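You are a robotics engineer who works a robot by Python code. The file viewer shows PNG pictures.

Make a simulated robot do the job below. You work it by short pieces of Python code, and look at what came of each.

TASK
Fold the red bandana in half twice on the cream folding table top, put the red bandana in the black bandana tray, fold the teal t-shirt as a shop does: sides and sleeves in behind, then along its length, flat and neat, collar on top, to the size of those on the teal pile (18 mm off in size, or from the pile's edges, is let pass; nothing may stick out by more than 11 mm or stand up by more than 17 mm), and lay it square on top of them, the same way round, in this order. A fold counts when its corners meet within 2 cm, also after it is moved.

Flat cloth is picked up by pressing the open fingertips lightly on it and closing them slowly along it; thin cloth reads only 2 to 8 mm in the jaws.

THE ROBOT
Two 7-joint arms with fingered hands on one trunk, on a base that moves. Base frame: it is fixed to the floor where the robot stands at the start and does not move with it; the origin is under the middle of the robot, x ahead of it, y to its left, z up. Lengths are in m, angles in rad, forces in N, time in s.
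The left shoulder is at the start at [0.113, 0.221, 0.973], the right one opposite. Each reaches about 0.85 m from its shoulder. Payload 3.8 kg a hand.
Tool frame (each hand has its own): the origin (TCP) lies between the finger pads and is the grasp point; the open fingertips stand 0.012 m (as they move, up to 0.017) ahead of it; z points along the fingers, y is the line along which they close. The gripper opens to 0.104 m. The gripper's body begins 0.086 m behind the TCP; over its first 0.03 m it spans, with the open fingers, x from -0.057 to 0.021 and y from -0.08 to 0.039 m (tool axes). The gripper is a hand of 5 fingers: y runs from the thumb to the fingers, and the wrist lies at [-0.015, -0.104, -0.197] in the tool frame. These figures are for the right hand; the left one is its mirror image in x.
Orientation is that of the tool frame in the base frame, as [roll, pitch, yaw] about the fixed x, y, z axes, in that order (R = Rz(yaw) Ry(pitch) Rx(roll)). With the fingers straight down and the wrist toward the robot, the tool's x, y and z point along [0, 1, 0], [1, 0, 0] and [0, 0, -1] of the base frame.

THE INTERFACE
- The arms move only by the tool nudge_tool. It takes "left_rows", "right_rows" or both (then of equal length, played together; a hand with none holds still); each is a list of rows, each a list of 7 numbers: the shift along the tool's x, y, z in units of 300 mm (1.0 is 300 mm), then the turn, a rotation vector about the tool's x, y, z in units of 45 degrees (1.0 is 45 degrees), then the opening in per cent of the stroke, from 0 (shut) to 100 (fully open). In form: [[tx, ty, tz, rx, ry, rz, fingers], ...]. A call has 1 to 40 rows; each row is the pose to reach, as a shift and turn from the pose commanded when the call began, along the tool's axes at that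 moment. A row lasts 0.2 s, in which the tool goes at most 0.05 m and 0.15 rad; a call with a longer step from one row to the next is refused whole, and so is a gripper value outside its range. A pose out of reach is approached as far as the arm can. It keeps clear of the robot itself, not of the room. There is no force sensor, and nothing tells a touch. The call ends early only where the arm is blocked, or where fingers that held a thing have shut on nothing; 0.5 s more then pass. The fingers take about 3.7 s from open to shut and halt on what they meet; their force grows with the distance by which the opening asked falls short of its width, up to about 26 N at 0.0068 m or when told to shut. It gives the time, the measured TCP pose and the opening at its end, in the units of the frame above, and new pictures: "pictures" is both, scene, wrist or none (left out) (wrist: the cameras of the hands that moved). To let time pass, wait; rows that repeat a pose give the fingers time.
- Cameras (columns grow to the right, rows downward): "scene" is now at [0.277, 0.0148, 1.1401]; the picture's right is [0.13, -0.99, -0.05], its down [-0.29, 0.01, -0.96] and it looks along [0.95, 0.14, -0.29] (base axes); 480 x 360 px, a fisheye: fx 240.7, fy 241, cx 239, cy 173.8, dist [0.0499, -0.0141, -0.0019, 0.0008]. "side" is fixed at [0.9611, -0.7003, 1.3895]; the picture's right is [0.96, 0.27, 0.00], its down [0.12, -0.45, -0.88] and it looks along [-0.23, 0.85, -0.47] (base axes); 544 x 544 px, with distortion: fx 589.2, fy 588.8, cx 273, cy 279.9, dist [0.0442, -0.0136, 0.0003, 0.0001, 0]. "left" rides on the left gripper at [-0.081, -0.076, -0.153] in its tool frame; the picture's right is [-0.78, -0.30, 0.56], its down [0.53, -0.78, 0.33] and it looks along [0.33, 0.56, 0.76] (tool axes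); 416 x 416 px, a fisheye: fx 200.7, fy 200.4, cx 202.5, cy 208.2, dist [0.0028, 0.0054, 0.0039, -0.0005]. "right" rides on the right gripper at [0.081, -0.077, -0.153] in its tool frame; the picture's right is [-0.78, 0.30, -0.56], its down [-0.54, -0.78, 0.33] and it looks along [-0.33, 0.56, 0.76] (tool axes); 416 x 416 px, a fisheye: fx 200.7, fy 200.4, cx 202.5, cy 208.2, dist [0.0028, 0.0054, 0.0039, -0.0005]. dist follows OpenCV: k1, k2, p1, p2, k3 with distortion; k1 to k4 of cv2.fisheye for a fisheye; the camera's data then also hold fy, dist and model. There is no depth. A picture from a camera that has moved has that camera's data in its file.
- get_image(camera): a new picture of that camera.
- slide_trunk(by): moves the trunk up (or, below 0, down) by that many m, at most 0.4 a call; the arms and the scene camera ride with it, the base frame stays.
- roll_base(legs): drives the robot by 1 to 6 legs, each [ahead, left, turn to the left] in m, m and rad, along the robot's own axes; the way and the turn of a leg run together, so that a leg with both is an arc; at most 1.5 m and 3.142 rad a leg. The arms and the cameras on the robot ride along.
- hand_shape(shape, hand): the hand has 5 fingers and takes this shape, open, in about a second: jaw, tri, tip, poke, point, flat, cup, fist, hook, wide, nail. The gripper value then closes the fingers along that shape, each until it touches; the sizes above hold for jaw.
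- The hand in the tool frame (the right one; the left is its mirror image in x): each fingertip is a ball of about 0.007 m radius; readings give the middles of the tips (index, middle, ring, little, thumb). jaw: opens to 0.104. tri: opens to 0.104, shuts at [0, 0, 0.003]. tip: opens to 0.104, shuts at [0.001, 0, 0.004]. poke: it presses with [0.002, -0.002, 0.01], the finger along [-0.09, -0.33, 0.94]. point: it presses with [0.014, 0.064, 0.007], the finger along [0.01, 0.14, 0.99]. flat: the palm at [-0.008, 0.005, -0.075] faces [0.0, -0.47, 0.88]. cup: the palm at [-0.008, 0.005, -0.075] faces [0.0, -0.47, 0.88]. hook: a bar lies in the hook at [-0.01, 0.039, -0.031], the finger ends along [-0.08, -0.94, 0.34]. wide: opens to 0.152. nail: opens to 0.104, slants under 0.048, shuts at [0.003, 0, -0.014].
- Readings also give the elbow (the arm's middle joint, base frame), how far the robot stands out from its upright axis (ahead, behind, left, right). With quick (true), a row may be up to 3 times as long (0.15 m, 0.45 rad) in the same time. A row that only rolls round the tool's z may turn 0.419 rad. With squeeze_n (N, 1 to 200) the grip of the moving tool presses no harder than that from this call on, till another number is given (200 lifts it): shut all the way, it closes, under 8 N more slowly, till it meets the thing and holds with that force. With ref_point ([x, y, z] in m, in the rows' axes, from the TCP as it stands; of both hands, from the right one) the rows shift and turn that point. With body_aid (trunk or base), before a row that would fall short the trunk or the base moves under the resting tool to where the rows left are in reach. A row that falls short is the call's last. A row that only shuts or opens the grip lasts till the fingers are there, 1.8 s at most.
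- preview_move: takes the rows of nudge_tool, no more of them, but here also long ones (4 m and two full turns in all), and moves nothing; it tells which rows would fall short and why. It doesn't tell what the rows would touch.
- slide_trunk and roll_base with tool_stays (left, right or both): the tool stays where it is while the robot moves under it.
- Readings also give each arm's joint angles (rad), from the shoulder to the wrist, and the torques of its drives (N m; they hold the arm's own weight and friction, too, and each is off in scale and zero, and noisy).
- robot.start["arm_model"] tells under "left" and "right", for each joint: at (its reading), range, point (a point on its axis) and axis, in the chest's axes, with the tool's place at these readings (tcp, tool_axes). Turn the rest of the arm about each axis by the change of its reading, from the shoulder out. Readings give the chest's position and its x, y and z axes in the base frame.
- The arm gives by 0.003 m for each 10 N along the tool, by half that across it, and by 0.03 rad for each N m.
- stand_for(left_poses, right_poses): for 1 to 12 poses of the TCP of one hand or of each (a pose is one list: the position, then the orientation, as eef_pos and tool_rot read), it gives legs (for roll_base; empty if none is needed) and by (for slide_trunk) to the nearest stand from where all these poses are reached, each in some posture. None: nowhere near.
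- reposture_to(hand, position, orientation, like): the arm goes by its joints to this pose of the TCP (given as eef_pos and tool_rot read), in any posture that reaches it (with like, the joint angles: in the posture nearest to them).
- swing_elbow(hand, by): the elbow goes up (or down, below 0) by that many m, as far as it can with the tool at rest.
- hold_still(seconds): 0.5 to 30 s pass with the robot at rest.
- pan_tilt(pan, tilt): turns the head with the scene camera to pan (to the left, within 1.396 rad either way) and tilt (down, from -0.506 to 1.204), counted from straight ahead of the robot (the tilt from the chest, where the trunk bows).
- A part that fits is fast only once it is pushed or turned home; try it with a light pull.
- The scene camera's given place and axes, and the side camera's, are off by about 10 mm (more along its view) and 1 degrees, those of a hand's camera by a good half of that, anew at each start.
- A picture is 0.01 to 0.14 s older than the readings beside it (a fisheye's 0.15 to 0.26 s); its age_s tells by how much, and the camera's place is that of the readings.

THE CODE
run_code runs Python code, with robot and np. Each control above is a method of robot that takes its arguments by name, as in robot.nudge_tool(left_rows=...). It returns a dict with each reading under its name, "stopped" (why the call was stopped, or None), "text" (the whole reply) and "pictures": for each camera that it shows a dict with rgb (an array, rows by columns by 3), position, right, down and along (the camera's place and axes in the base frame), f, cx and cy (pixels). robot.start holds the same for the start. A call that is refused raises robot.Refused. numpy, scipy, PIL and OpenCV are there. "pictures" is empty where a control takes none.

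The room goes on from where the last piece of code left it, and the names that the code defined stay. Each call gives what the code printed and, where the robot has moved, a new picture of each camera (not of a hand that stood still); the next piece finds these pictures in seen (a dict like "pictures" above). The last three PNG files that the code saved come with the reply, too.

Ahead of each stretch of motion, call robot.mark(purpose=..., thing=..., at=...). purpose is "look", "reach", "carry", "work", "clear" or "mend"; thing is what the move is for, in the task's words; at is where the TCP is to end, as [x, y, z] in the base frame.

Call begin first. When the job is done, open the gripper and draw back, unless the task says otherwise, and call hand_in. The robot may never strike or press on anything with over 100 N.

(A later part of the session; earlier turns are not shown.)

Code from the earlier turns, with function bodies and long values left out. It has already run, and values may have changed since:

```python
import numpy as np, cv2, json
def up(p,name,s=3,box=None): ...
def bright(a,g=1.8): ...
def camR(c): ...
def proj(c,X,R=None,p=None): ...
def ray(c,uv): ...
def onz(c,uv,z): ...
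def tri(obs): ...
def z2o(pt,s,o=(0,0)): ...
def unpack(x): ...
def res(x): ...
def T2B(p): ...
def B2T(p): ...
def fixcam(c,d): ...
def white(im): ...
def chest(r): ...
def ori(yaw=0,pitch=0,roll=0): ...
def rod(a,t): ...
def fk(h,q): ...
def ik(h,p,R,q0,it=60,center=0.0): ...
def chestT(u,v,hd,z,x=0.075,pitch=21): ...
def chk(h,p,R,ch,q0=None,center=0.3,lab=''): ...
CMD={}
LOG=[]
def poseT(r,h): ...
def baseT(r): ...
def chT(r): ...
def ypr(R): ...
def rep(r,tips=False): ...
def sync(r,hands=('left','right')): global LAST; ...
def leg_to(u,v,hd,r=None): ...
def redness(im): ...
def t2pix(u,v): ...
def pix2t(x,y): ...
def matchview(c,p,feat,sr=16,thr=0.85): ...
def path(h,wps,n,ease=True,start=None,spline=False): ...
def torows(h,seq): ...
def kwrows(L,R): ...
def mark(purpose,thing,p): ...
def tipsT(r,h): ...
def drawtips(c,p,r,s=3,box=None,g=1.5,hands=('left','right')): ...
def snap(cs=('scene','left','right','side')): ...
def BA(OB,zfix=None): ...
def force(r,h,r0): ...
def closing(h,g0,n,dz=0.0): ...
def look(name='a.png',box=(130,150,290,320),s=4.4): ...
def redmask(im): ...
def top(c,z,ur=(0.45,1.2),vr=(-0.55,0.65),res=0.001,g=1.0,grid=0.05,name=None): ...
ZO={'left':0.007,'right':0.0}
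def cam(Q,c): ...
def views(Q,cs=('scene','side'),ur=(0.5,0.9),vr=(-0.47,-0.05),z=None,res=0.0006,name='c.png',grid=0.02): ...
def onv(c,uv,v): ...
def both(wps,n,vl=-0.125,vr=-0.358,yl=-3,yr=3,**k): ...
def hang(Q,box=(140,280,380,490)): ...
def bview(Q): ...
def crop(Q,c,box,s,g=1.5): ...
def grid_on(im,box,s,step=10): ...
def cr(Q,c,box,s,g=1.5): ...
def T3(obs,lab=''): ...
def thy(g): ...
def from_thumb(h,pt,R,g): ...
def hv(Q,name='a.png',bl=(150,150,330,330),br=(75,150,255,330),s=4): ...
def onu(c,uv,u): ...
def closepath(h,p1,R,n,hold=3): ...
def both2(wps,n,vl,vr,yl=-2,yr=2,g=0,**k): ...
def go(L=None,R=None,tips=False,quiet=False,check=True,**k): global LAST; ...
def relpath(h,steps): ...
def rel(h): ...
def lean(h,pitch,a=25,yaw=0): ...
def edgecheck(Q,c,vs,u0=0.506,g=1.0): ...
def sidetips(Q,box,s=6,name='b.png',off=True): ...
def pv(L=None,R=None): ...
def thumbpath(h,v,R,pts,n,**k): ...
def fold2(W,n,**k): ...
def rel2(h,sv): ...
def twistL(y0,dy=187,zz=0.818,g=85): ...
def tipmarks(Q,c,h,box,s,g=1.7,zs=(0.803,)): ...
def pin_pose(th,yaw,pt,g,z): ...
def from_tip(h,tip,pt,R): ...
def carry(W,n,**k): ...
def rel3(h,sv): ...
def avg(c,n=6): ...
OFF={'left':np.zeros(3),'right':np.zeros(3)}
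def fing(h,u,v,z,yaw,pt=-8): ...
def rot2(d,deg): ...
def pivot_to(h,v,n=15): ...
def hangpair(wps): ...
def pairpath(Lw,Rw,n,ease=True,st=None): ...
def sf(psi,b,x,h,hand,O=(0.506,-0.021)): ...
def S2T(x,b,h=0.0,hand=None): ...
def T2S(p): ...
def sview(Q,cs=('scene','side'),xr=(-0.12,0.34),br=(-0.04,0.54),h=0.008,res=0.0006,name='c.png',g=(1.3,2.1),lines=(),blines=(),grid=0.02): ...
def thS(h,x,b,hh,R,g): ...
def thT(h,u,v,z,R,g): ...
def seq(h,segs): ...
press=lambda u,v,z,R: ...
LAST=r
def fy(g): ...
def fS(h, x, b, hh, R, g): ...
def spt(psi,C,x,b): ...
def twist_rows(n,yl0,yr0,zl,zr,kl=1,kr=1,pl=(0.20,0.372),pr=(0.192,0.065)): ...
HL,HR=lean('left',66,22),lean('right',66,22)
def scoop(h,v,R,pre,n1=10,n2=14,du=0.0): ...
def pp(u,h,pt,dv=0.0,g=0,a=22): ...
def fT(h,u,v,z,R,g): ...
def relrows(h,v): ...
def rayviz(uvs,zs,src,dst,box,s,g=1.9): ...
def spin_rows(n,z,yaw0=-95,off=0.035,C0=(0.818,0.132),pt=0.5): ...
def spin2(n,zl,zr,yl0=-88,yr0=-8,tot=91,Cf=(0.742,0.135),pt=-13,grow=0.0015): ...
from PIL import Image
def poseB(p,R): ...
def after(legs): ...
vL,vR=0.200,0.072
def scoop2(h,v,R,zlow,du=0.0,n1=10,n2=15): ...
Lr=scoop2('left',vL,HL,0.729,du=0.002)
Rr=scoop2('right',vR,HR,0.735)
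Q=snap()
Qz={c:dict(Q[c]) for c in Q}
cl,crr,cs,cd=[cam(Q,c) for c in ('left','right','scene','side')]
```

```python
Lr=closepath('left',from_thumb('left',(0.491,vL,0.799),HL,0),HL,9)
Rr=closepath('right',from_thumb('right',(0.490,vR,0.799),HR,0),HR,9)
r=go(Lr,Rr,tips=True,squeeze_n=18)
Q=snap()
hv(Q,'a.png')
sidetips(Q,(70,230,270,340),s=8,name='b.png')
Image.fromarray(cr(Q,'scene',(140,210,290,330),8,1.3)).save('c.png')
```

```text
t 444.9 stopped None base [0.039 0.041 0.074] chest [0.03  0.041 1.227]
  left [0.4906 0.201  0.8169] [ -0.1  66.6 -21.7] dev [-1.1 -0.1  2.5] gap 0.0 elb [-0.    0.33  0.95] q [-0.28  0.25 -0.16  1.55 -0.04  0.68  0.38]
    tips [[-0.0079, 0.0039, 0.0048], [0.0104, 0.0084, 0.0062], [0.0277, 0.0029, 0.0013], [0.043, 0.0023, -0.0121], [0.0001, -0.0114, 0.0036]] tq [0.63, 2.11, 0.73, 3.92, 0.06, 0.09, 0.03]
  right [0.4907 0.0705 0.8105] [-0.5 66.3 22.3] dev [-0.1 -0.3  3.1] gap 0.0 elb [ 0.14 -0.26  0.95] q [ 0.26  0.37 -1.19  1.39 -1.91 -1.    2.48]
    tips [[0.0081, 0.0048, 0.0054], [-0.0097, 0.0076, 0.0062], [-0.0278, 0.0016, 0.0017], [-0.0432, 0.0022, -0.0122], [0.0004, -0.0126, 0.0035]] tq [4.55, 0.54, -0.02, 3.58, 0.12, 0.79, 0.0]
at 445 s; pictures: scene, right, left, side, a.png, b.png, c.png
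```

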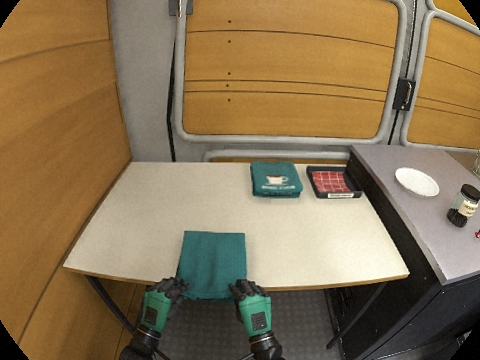

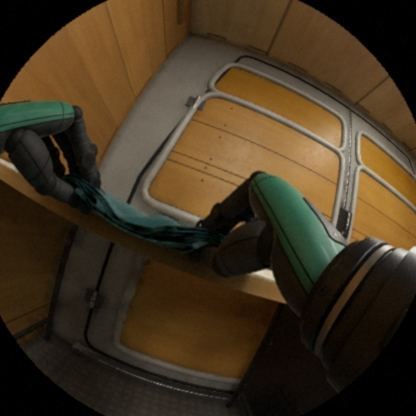

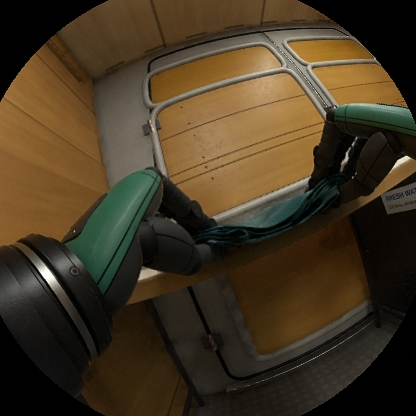

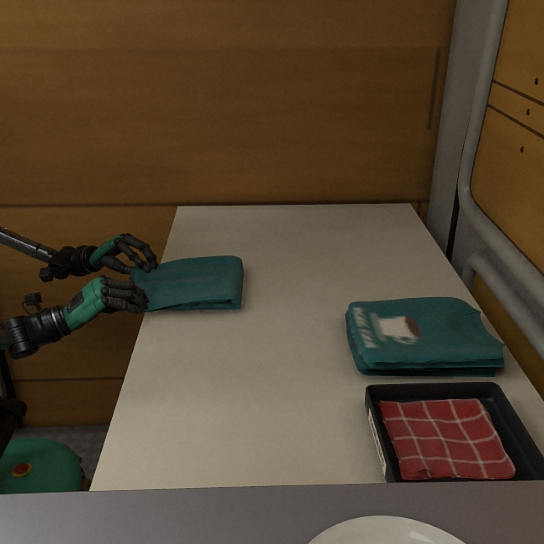

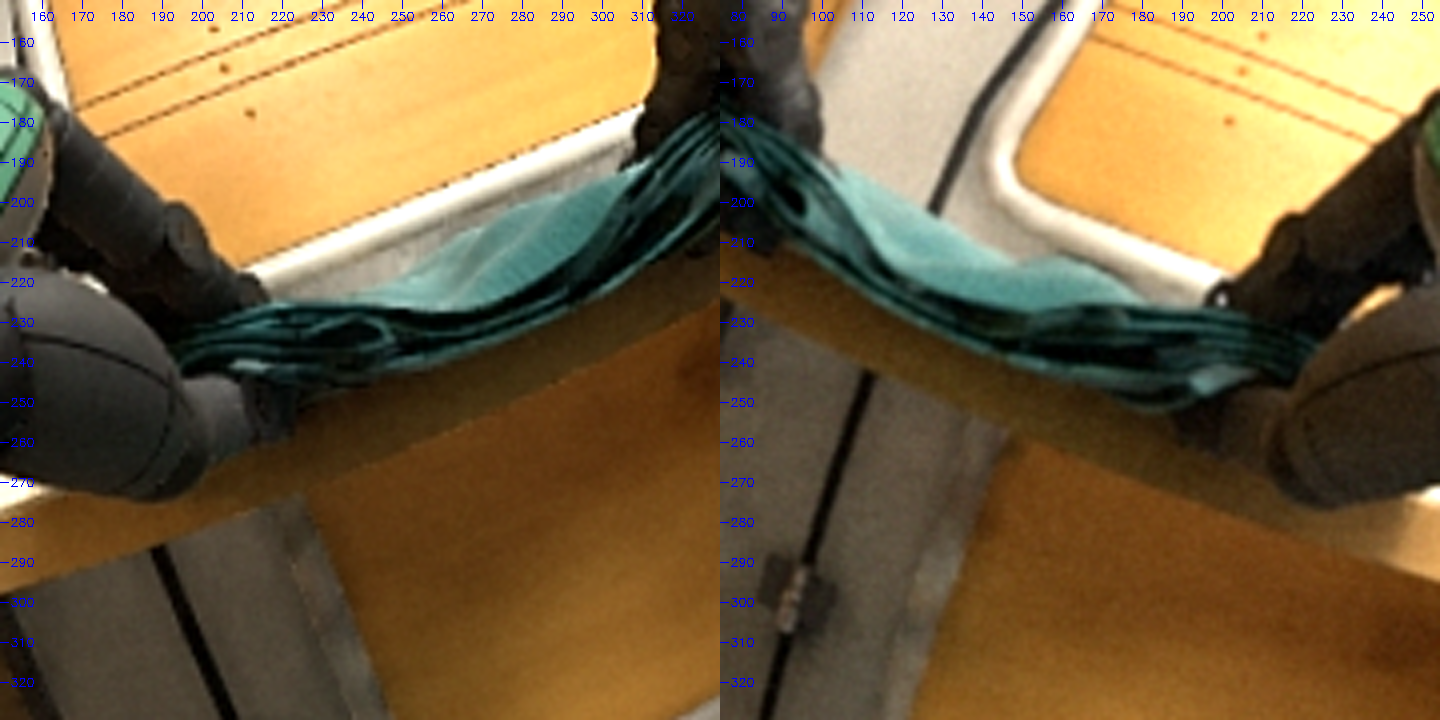

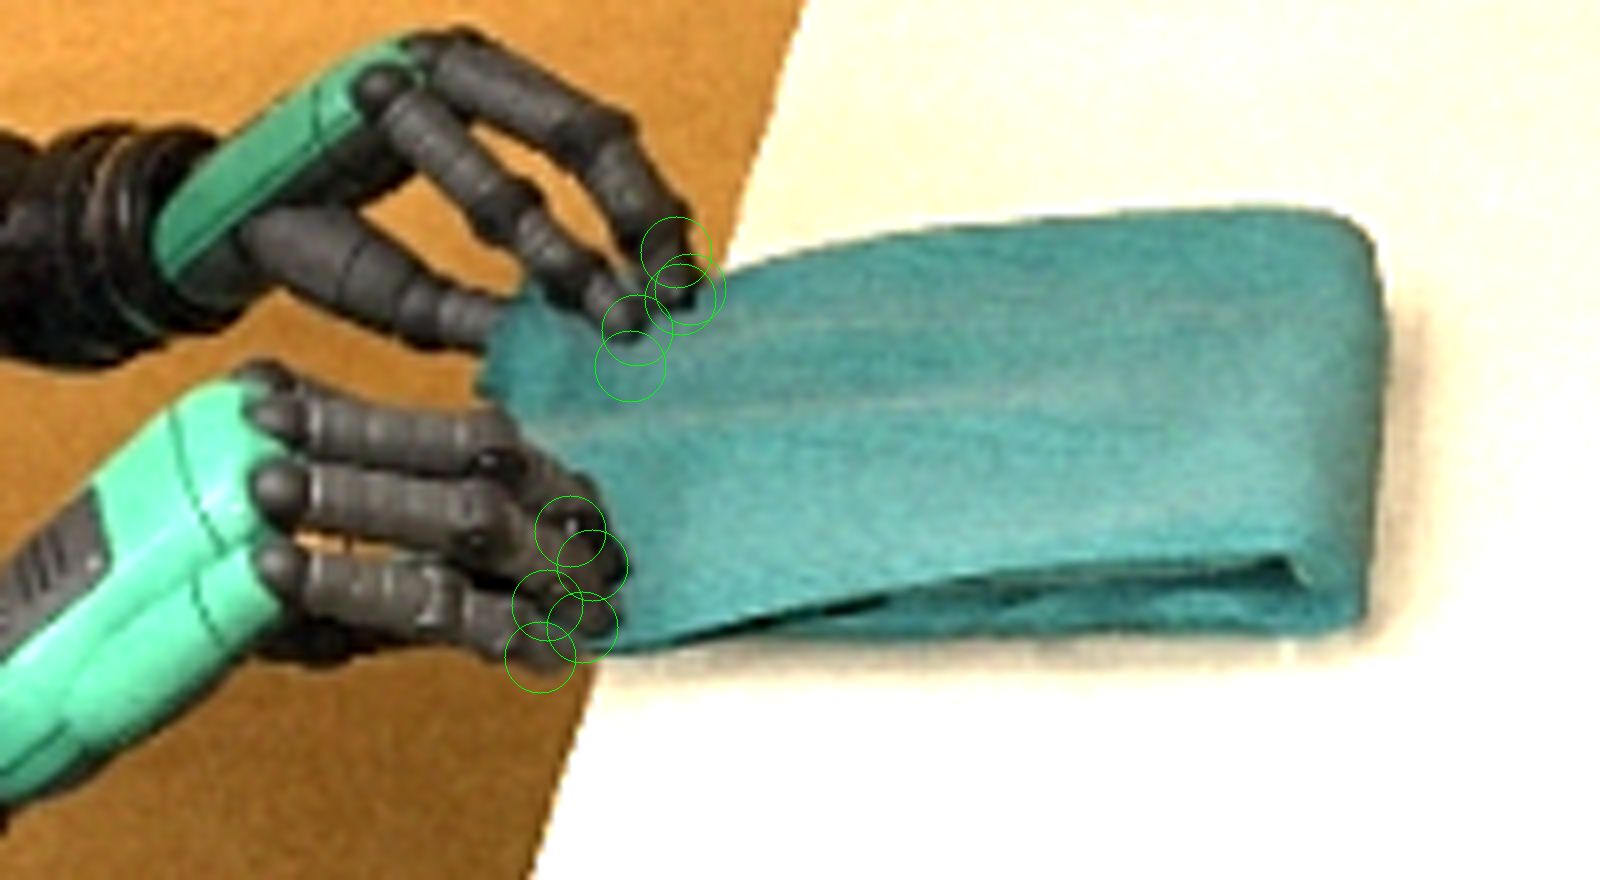

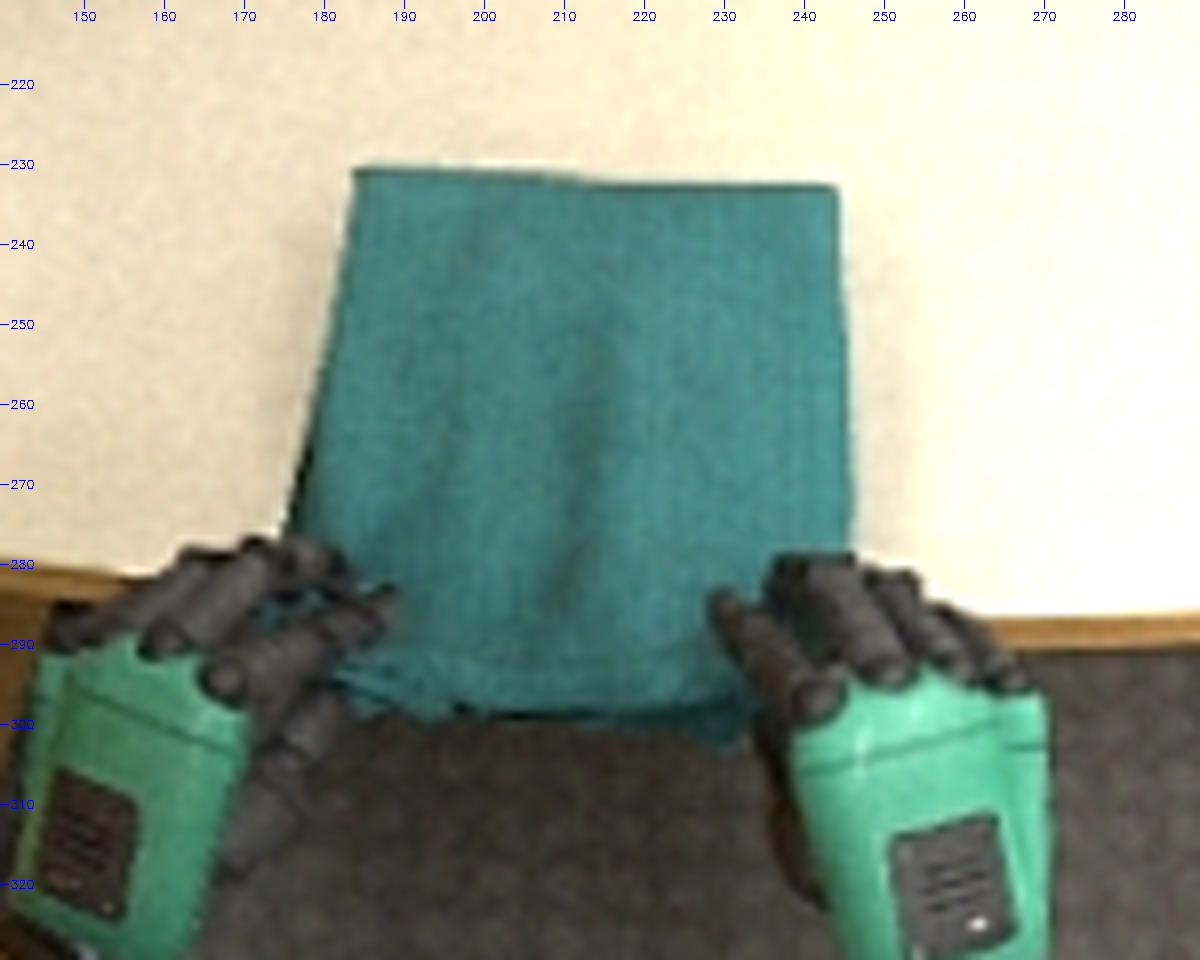

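```python
W=[pp(0.500,0.075,64),pp(0.540,0.150,50),pp(0.595,0.205,34),pp(0.625,0.250,24),pp(0.630,0.290,20)]
Lr,Rr=pairpath([w[0] for w in W],[w[1] for w in W],24)
mark('carry','teal t-shirt',(1.07,-0.086,0.885))
r=go(Lr,Rr,tips=True)
Q=snap()
Image.fromarray(np.hstack([cr(Q,'left',(100,100,400,400),3,1.8),cr(Q,'right',(16,100,316,400),3,2.0)])).save('a.png')
sidetips(Q,(100,90,330,330),s=5,name='b.png')
Image.fromarray(cr(Q,'scene',(110,120,310,300),6,1.3)).save('c.png')
```

```text
t 450.1 stopped None base [0.039 0.041 0.074] chest [0.031 0.042 1.227]
  left [0.6288 0.1996 1.0974] [  0.   20.1 -22.2] dev [-1.2 -0.4  0.4] gap 0.0 elb [0.23 0.43 1.04] q [ 0.69  0.62 -0.34  1.94  0.68 -1.19  0.64]
    tips [[-0.0109, 0.0022, 0.0041], [0.0096, 0.0069, 0.0045], [0.0273, -0.001, -0.0004], [0.043, 0.0023, -0.0121], [0.0001, -0.0114, 0.0036]] tq [10.31, 3.44, 4.93, 3.48, -0.29, 0.96, -0.01]
  right [0.6293 0.073  1.0907] [ 0.1 20.  22.1] dev [-0.7  1.   0.7] gap 0.0 elb [ 0.3  -0.24  1.05] q [ 0.93  0.29 -0.76  1.8   0.31 -1.26  0.98]
    tips [[0.0045, 0.0034, 0.0037], [-0.0105, 0.0052, 0.0047], [-0.0268, -0.0016, -0.0015], [-0.0432, 0.0022, -0.0122], [-0.0017, -0.0137, 0.0044]] tq [16.79, -1.19, 6.38, 4.38, -0.45, 1.44, -0.07]
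at 450 s; pictures: scene, right, left, side, a.png, b.png, c.png
```

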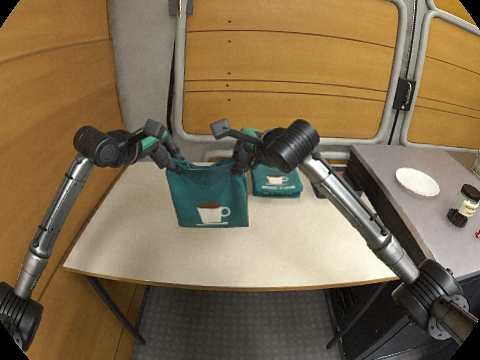

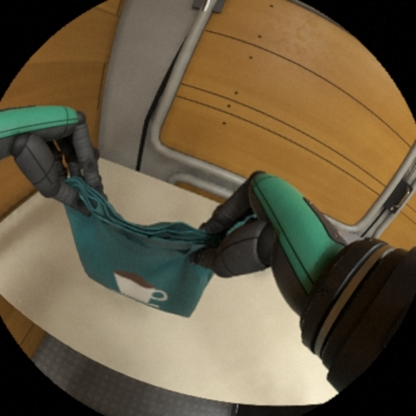

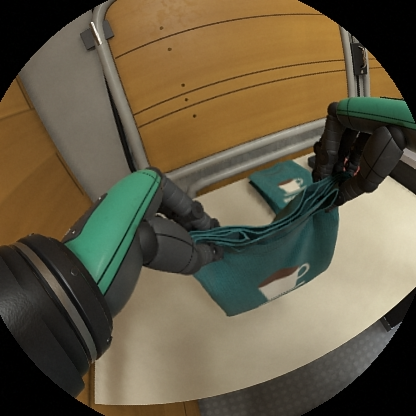

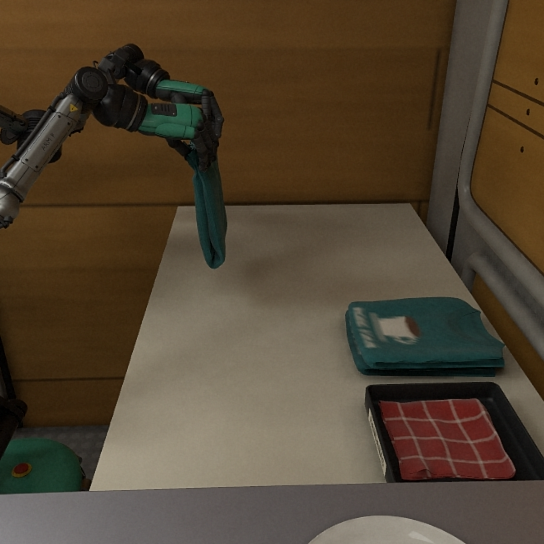

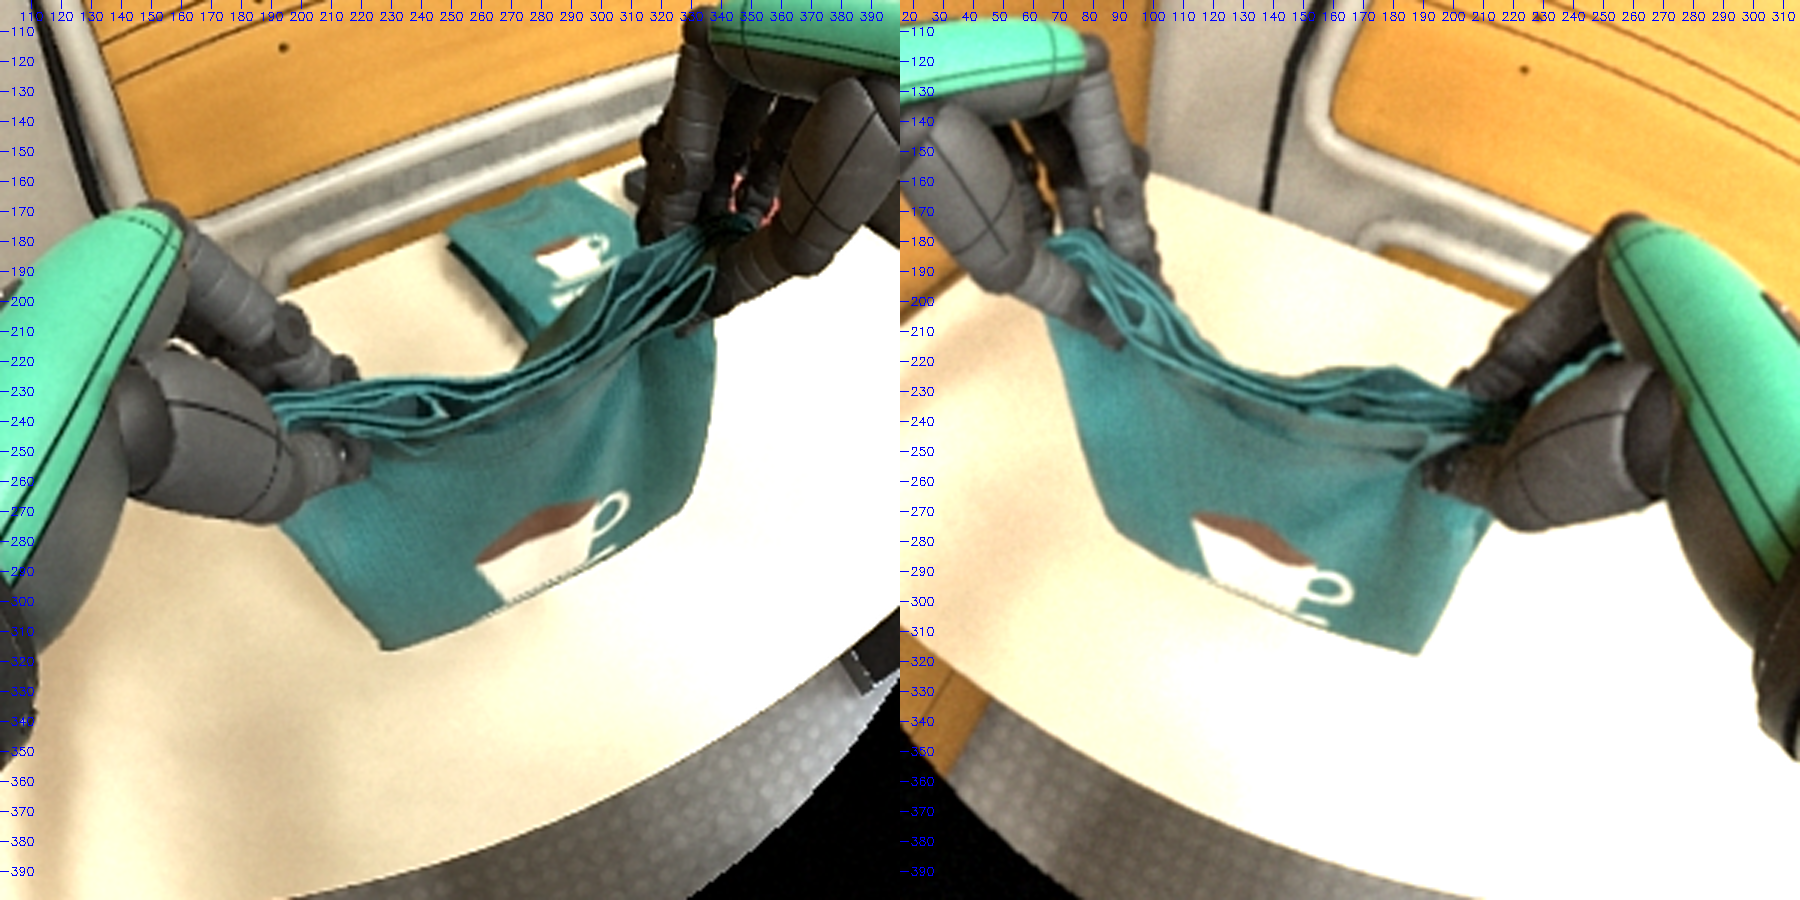

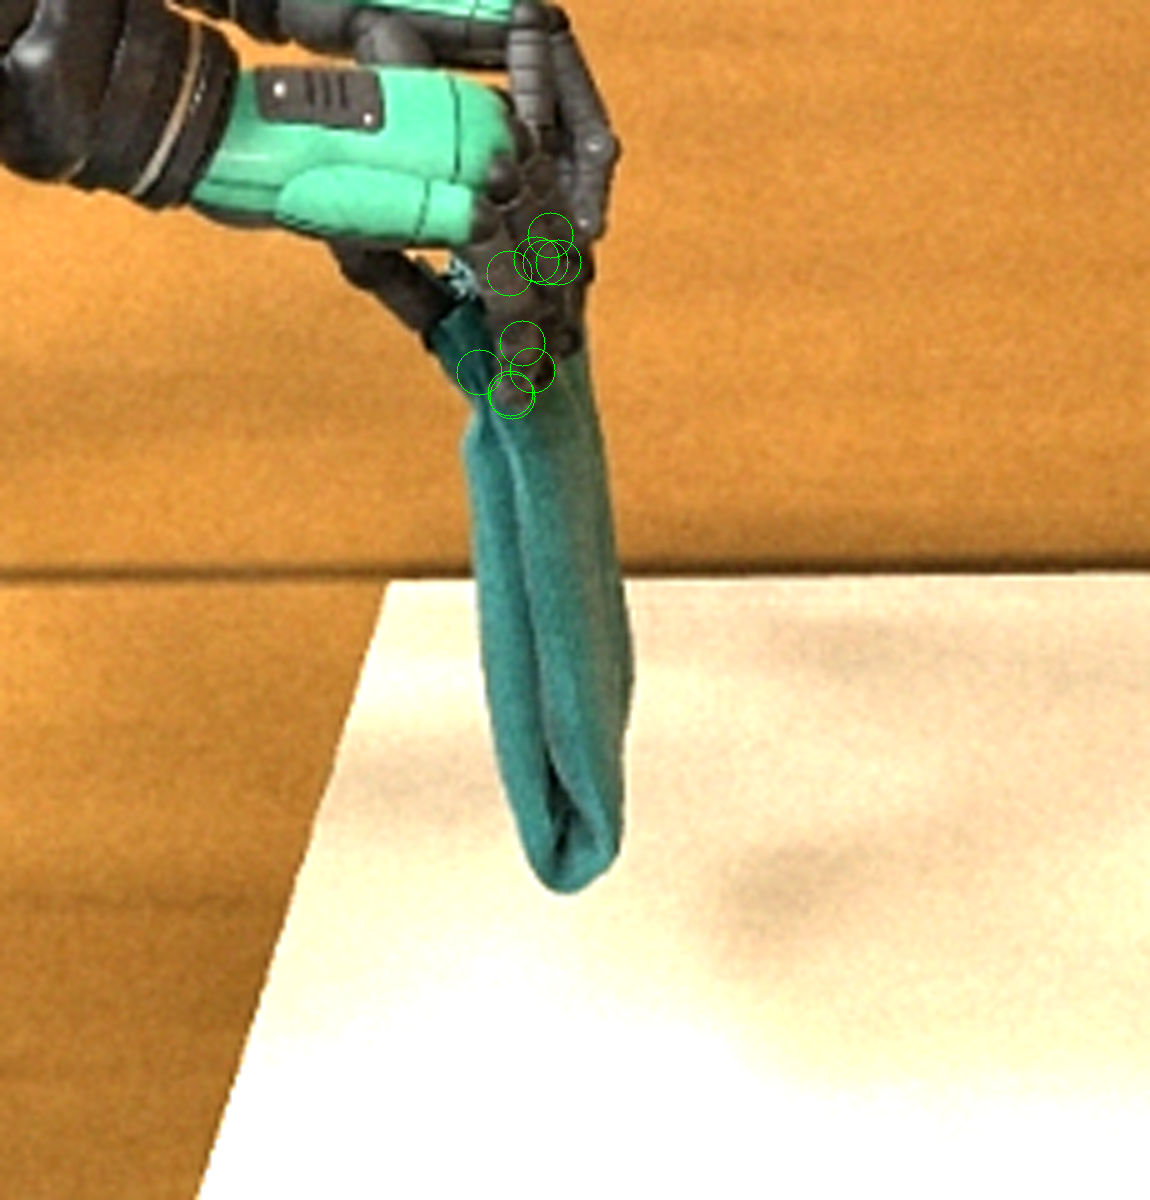

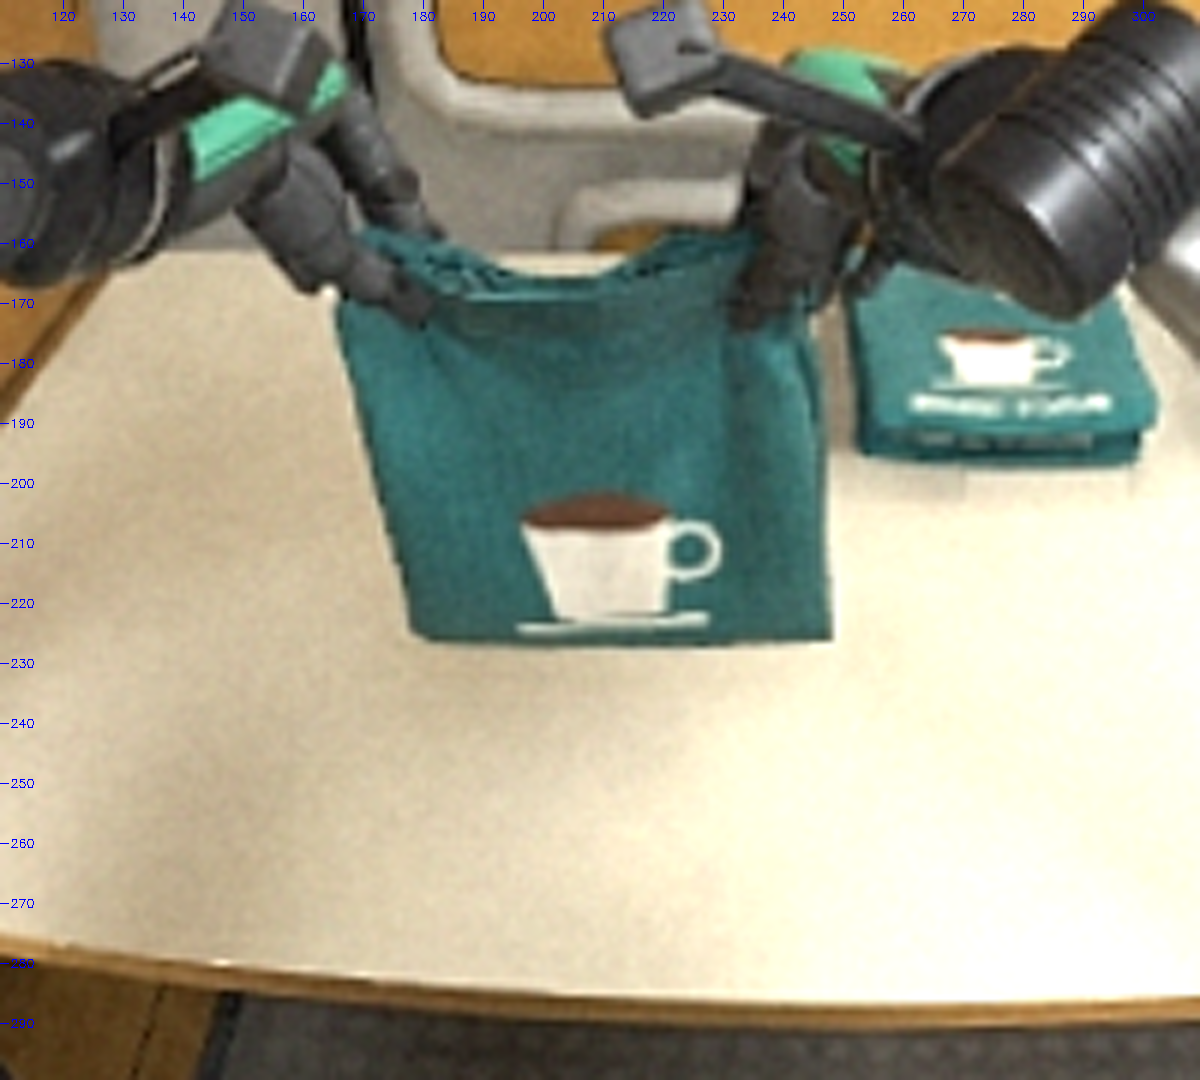

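```python
cl,crr,cs,cd=[cam(Q,c) for c in ('left','right','scene','side')]
T3([(cl,(228,316)),(crr,(88,277)),(cs,(179.5,225.5))],'L bottom')
T3([(cl,(228,316)),(crr,(88,277))],'L bottom hands')
T3([(cl,(326,271)),(crr,(188,318)),(cs,(248,226))],'R bottom')
T3([(cl,(326,271)),(crr,(188,318))],'R bottom hands')
T3([(cs,(248,226.5)),(cd,(213,268))],'R bottom side')
T3([(cl,(258,287)),(crr,(113,271)),(cs,(196.3,206))],'cup left')
T3([(cl,(305,270)),(crr,(160,295.5)),(cs,(225,211))],'cup handle')
print(LAST['text'])
```

```text
L bottom [0.624  0.2232 0.907 ] [array([0.7, 0.9]), array([ 0.7, -0.9]), array([-0.4,  0. ])]
L bottom hands [0.6241 0.2238 0.9066] [array([0.4, 1.1]), array([ 0.5, -0.9])]
R bottom [0.6276 0.0374 0.9059] [array([ 0.9, -0.8]), array([ 0.3, -0.7]), array([-0.7,  0.7])]
R bottom hands [0.6296 0.0363 0.8985] [array([0.1, 0.2]), array([ 0.1, -0.2])]
R bottom side [0.6413 0.0356 0.8947] [array([-0.2, -0.5]), array([-0.5,  0.6])]
cup left [0.6179 0.166  0.9839] [array([0.5, 0.5]), array([ 0.2, -0.9]), array([-0.1,  0.1])]
cup handle [0.6186 0.0943 0.9692] [array([0.2, 0.2]), array([-0.3, -0.5]), array([0.2, 0.1])]
time_s: 450.1
left_eef_pos: [0.543, 0.3747, 1.0974]
left_tool_rot: [2.765, 0.363, 1.728]
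left_finger_gap: 0.0
left_shape: jaw
left_fingertips: [[-0.0109, 0.0022, 0.0041], [0.0096, 0.0069, 0.0045], [0.0273, -0.001, -0.0004], [0.043, 0.0023, -0.0121], [0.0001, -0.0114, 0.0036]]
left_joint angles: [0.691, 0.62, -0.335, 1.939, 0.684, -1.189, 0.642]
left_joint torques: [10.31, 3.44, 4.93, 3.48, -0.29, 0.96, -0.01]
left_elbow: [0.1, 0.4751, 1.043]
right_eef_pos: [0.5805, 0.2538, 1.0907]
right_tool_rot: [2.767, -0.361, 2.007]
right_finger_gap: 0.0
right_shape: jaw
right_fingertips: [[0.0045, 0.0034, 0.0037], [-0.0105, 0.0052, 0.0047], [-0.0268, -0.0016, -0.0015], [-0.0432, 0.0022, -0.0122], [-0.0017, -0.0137, 0.0044]]
right_joint angles: [0.929, 0.291, -0.756, 1.803, 0.314, -1.265, 0.983]
right_joint torques: [16.79, -1.19, 6.38, 4.38, -0.45, 1.44, -0.07]
right_elbow: [0.36, -0.1448, 1.054]
left joints allow a turn about the tool's z of: [3.316, -1.222]
right joints allow a turn about the tool's z of: [1.396, -2.793]
trunk travel left (down, up): [-0.298, 0.159]
robot x, y, heading: [0.0248, 0.0509, 0.298]
stands out: [0.62, 0.38, 0.46, 0.36]
chest position: [0.0171, 0.049, 1.2267]
chest axes: [[0.9534, 0.294, -0.0677], [-0.2947, 0.9556, -0.0001], [0.0647, 0.0201, 0.9977]]
head pan, tilt: [0.0, 0.499]
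at 450 s; pictures: none, as the robot has not moved
```

```python
r=robot.slide_trunk(by=-0.19,tool_stays='both')
print(r['stopped']); 
LAST=r; LOG.append(r); rep(r,True)
cp,cR=chT(r); print(cp-np.r_[baseT(r)[:2],0],np.degrees(np.arcsin(-cR[2,0])))
print([l for l in r['text'].split('\n') if 'stands' in l or 'travel' in l])
Q=snap()
Image.fromarray(bright(Q['side']['rgb'],2.5)).resize((1088,1088),Image.LANCZOS).save('a.png')
```

```text
None
t 454.5 stopped None base [0.039 0.041 0.074] chest [0.101 0.042 1.025]
  left [0.6289 0.1997 1.0982] [ -0.1  20.2 -22.1] dev [-1.1 -0.3  1.2] gap 0.0 elb [0.38 0.41 0.94] q [ 1.47  0.56 -0.27  1.96  0.88 -1.72  0.74]
    tips [[-0.0109, 0.0022, 0.0041], [0.0096, 0.0069, 0.0045], [0.0273, -0.001, -0.0004], [0.043, 0.0023, -0.0121], [0.0001, -0.0114, 0.0036]] tq [10.26, 2.31, 3.9, 1.57, -0.38, 0.93, 0.01]
  right [0.6291 0.0719 1.0917] [-0.2 20.  22.1] dev [-0.9 -0.1  1.7] gap 0.0 elb [ 0.43 -0.2   0.95] q [ 1.59  0.11 -0.57  1.83  0.49 -1.78  0.95]
    tips [[0.0045, 0.0034, 0.0037], [-0.0105, 0.0052, 0.0047], [-0.0268, -0.0016, -0.0015], [-0.0432, 0.0022, -0.0122], [-0.0017, -0.0137, 0.0044]] tq [16.31, 0.15, 4.77, 2.06, -0.44, 1.32, -0.02]
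[6.22426162e-02 4.20389200e-04 1.02460000e+00] 18.023075434508993
['trunk travel left (down, up): [-0.108, 0.349]', 'stands out: [0.63, 0.38, 0.44, 0.34]']
at 455 s; pictures: scene, side, a.png
```

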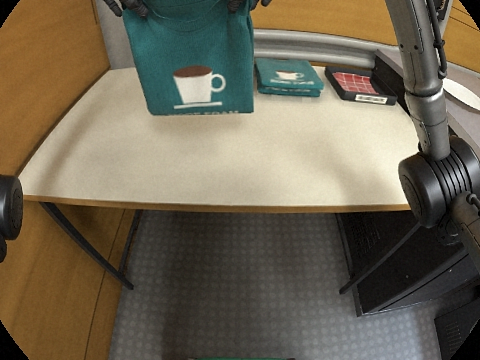

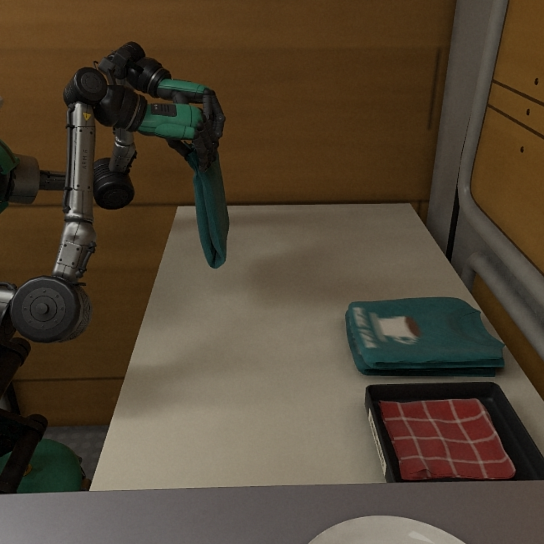

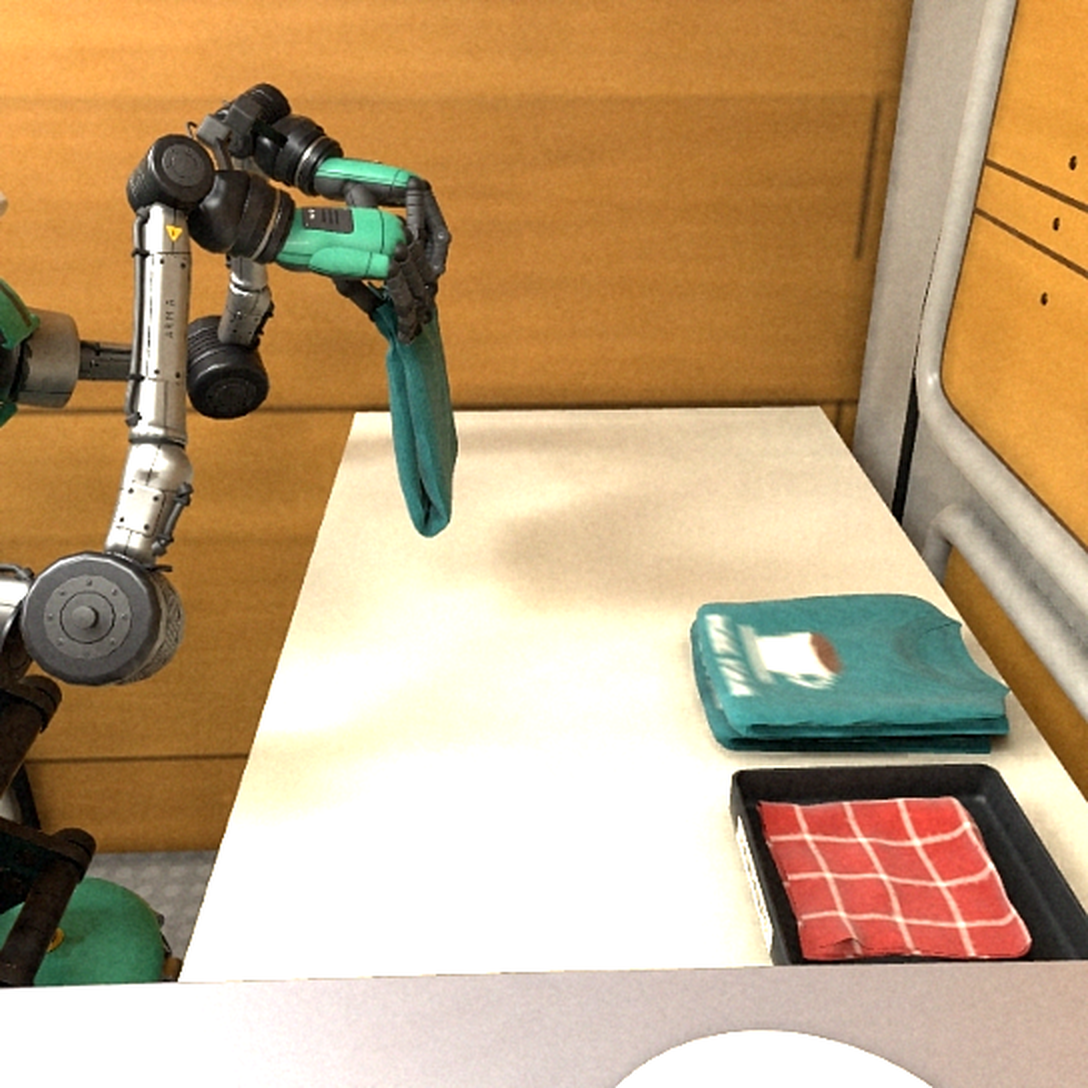

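```python
cd=cam(Q,'side')
for uv in [(30,348),(26,360),(47,424),(80,470)]:
    print(uv,[np.round(onv(cd,uv,v),3) for v in (-0.02,0.04,0.10)])
Image.fromarray(cr(Q,'side',(0,270,160,510),5,4.0)).save('a.png')
```

```text
(30, 348) [array([ 0.304, -0.02 ,  0.764]), array([0.277, 0.04 , 0.723]), array([0.25 , 0.1  , 0.683])]
(26, 360) [array([ 0.292, -0.02 ,  0.737]), array([0.264, 0.04 , 0.695]), array([0.236, 0.1  , 0.653])]
(47, 424) [array([ 0.304, -0.02 ,  0.583]), array([0.277, 0.04 , 0.53 ]), array([0.25 , 0.1  , 0.478])]
(80, 470) [array([ 0.35 , -0.02 ,  0.457]), array([0.326, 0.04 , 0.397]), array([0.302, 0.1  , 0.337])]
at 455 s; pictures: a.png
```

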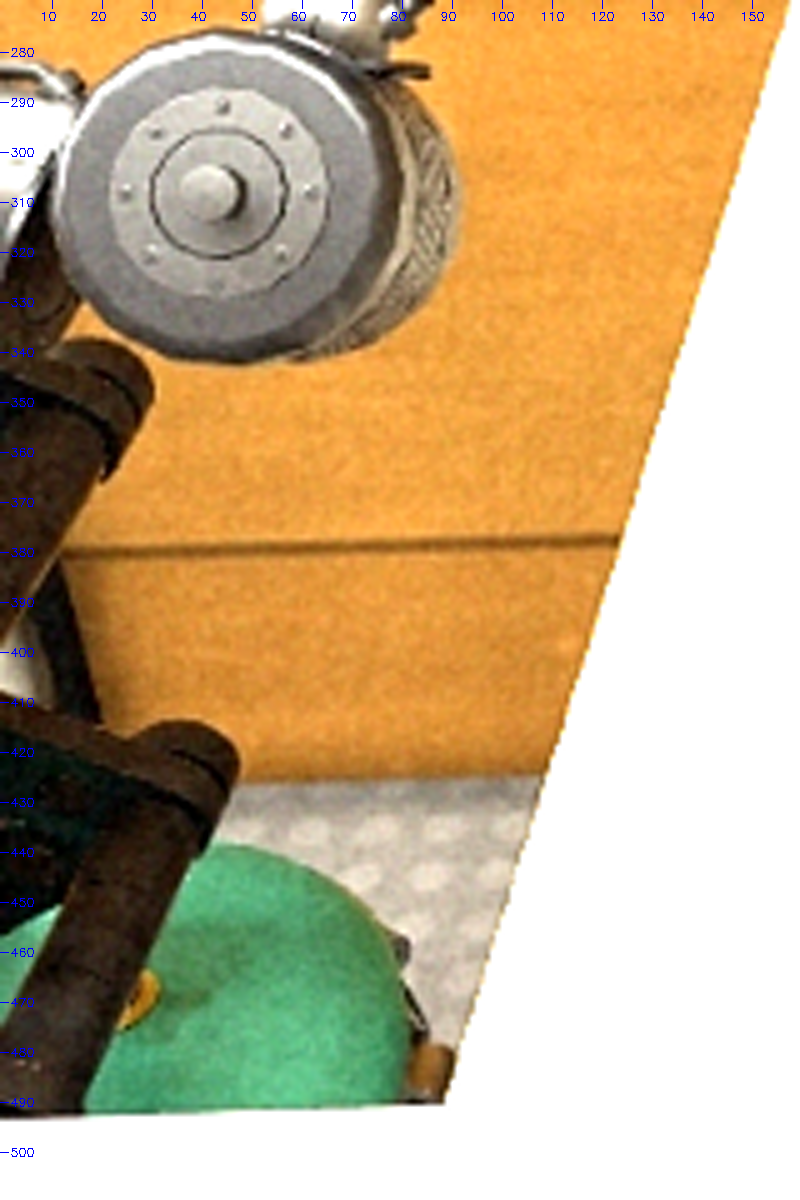

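```python
W=[pp(0.612,0.285,13,dv=-0.109)]
Lr,Rr=pairpath([w[0] for w in W],[w[1] for w in W],10)
r=go(Lr,Rr,tips=True)
Q=snap()
Image.fromarray(bright(Q['side']['rgb'],2.5)).resize((1088,1088),Image.LANCZOS).save('a.png')
```

```text
t 457.5 stopped None base [0.039 0.041 0.074] chest [0.102 0.042 1.023]
  left [0.6114 0.0906 1.093 ] [  0.1  13.1 -22.1] dev [-0.6 -0.4  1. ] gap 0.0 elb [0.41 0.36 0.97] q [ 1.66  0.38 -0.53  1.89  0.83 -1.82  1.  ]
    tips [[-0.0109, 0.0022, 0.0041], [0.0096, 0.0069, 0.0045], [0.0273, -0.001, -0.0004], [0.043, 0.0023, -0.0121], [0.0001, -0.0114, 0.0036]] tq [10.66, 0.64, 4.88, 1.18, -0.48, 0.9, -0.07]
  right [ 0.6111 -0.0368  1.0862] [ 0.2 13.2 22.1] dev [-0.9  0.2  1.2] gap 0.0 elb [ 0.4  -0.3   0.96] q [ 1.61  0.47 -0.48  1.93  0.89 -1.8   0.97]
    tips [[0.0045, 0.0034, 0.0037], [-0.0105, 0.0052, 0.0047], [-0.0268, -0.0016, -0.0015], [-0.0432, 0.0022, -0.0122], [-0.0017, -0.0137, 0.0044]] tq [15.6, 0.5, 5.24, 0.74, -0.36, 1.29, -0.07]
at 458 s; pictures: scene, right, left, side, a.png
```

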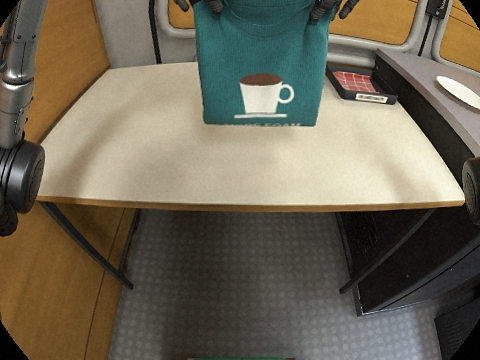

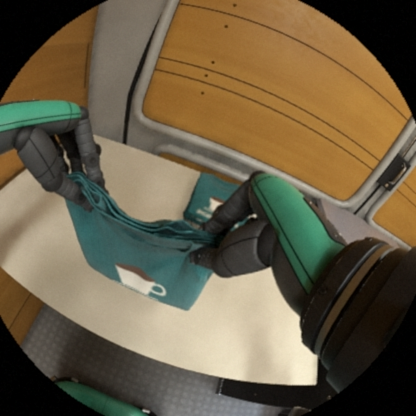

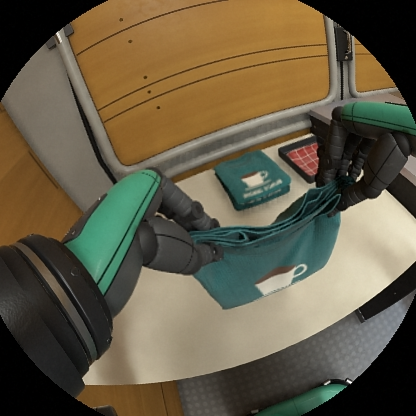

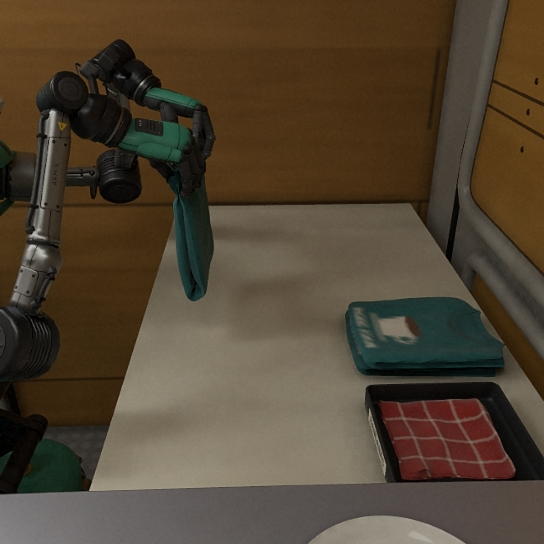

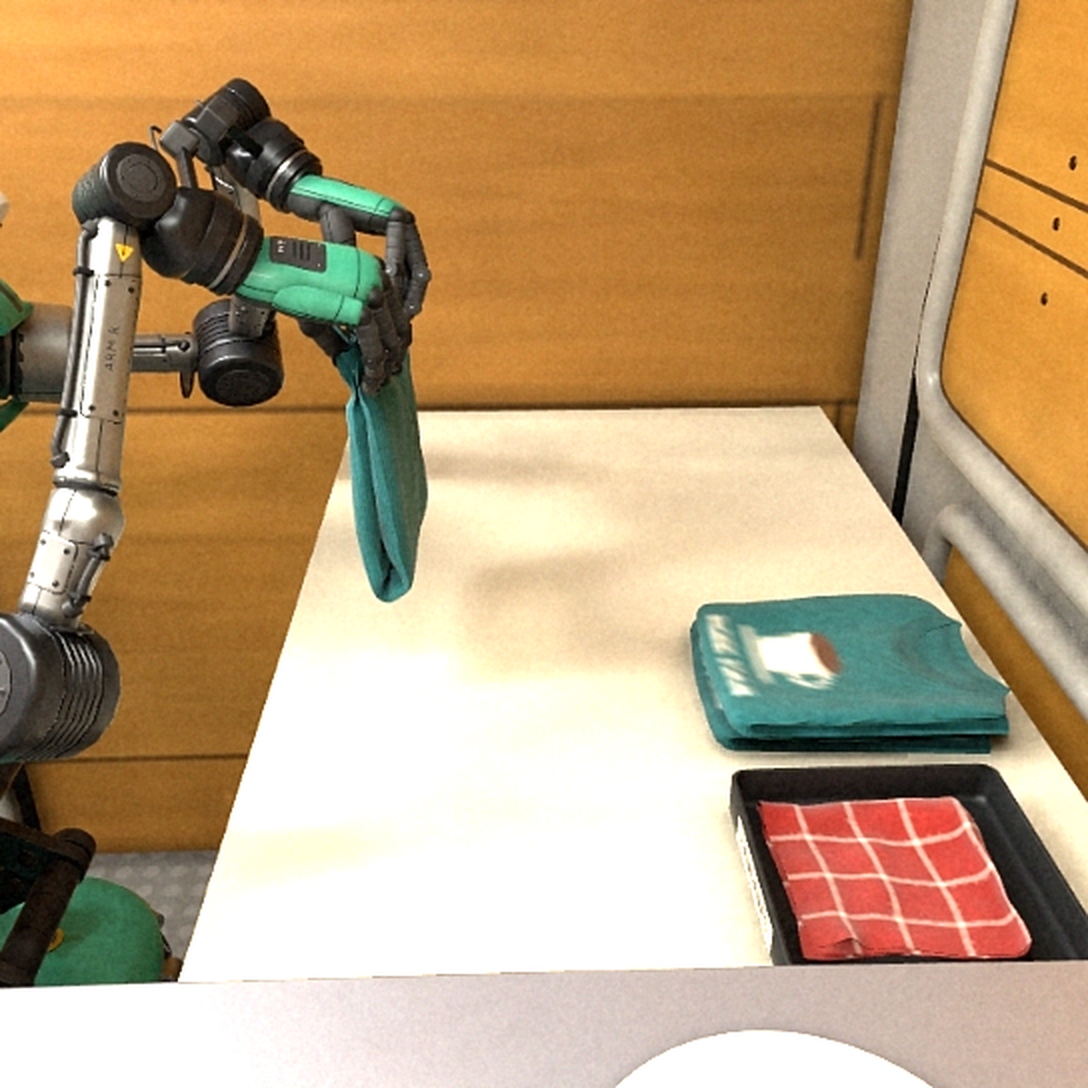

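```python
r=robot.swing_elbow(hand='right',by=0.09); LAST=r; LOG.append(r); rep(r,True)
assert r['stopped'] is None
el=B2T(np.array(r['right_elbow'])); print(el)
if el[2]>1.02:
    r=robot.roll_base(legs=[leg_to(0.245,-0.070,0.0)]); LOG.append(r)
    old={h:[CMD[h][0].copy(),CMD[h][1].copy()] for h in CMD}
    sync(r); rep(r,True); print(r['text'][:200])
Q=snap()
Image.fromarray(bright(Q['side']['rgb'],2.5)).resize((1088,1088),Image.LANCZOS).save('a.png')
```

```text
t 459.2 stopped None base [0.039 0.041 0.074] chest [0.101 0.042 1.024]
  left [0.6116 0.0904 1.0923] [  0.1  13.1 -22.1] dev [-0.4 -0.6  0.3] gap 0.0 elb [0.41 0.36 0.97] q [ 1.65  0.38 -0.54  1.89  0.83 -1.82  1.  ]
    tips [[-0.0109, 0.0022, 0.0041], [0.0096, 0.0069, 0.0045], [0.0273, -0.001, -0.0004], [0.043, 0.0023, -0.0121], [0.0001, -0.0114, 0.0036]] tq [11.4, 0.21, 4.71, 0.96, -0.48, 0.73, 0.01]
  right [ 0.6119 -0.0369  1.0855] [-0.1 13.  21.8] dev [-0.1  0.1  0.5] gap 0.0 elb [ 0.36 -0.37  1.05] q [ 1.98  0.8  -0.98  1.93  1.22 -1.46  1.17]
    tips [[0.0045, 0.0034, 0.0037], [-0.0105, 0.0052, 0.0047], [-0.0268, -0.0016, -0.0015], [-0.0432, 0.0022, -0.0122], [-0.0022, -0.0138, 0.0044]] tq [14.28, -0.44, 8.26, -0.74, -0.48, 1.07, -0.1]
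[ 0.35836254 -0.37108993  1.0481    ]
t 461.9 stopped None base [ 0.244 -0.068 -0.327] chest [ 0.305 -0.068  1.024]
  left [ 0.8152 -0.0209  1.093 ] [ -0.2  13.2 -22.1] dev [0. 0. 0.] gap 0.0 elb [0.62 0.25 0.97] q [ 1.65  0.38 -0.53  1.89  0.83 -1.82  1.  ]
    tips [[-0.0109, 0.0022, 0.0041], [0.0096, 0.0069, 0.0045], [0.0271, -0.0006, -0.001], [0.043, 0.0023, -0.0121], [0.0001, -0.0114, 0.0036]] tq [10.52, 0.54, 4.55, 1.09, -0.52, 0.88, 0.01]
  right [ 0.8149 -0.1483  1.0858] [-0.3 13.1 21.7] dev [0. 0. 0.] gap 0.0 elb [ 0.56 -0.48  1.05] q [ 1.97  0.8  -0.98  1.93  1.22 -1.46  1.17]
    tips [[0.0045, 0.0034, 0.0037], [-0.0105, 0.0052, 0.0047], [-0.0268, -0.0016, -0.0015], [-0.0432, 0.0022, -0.0122], [-0.0022, -0.0138, 0.0044]] tq [14.39, 0.42, 7.64, -0.7, -0.57, 1.11, -0.01]
time_s: 461.9
left_eef_pos: [0.7857, 0.2184, 1.093]
left_tool_rot: [2.894, 0.375, 1.772]
left_finger_gap: 0.0
left_shape: jaw
left_fingertips: [[-0.0109, 0.0022, 0.0041], [0.0096, 0.0069, 0.0045], [0.
at 462 s; pictures: scene, right, left, side, a.png
```

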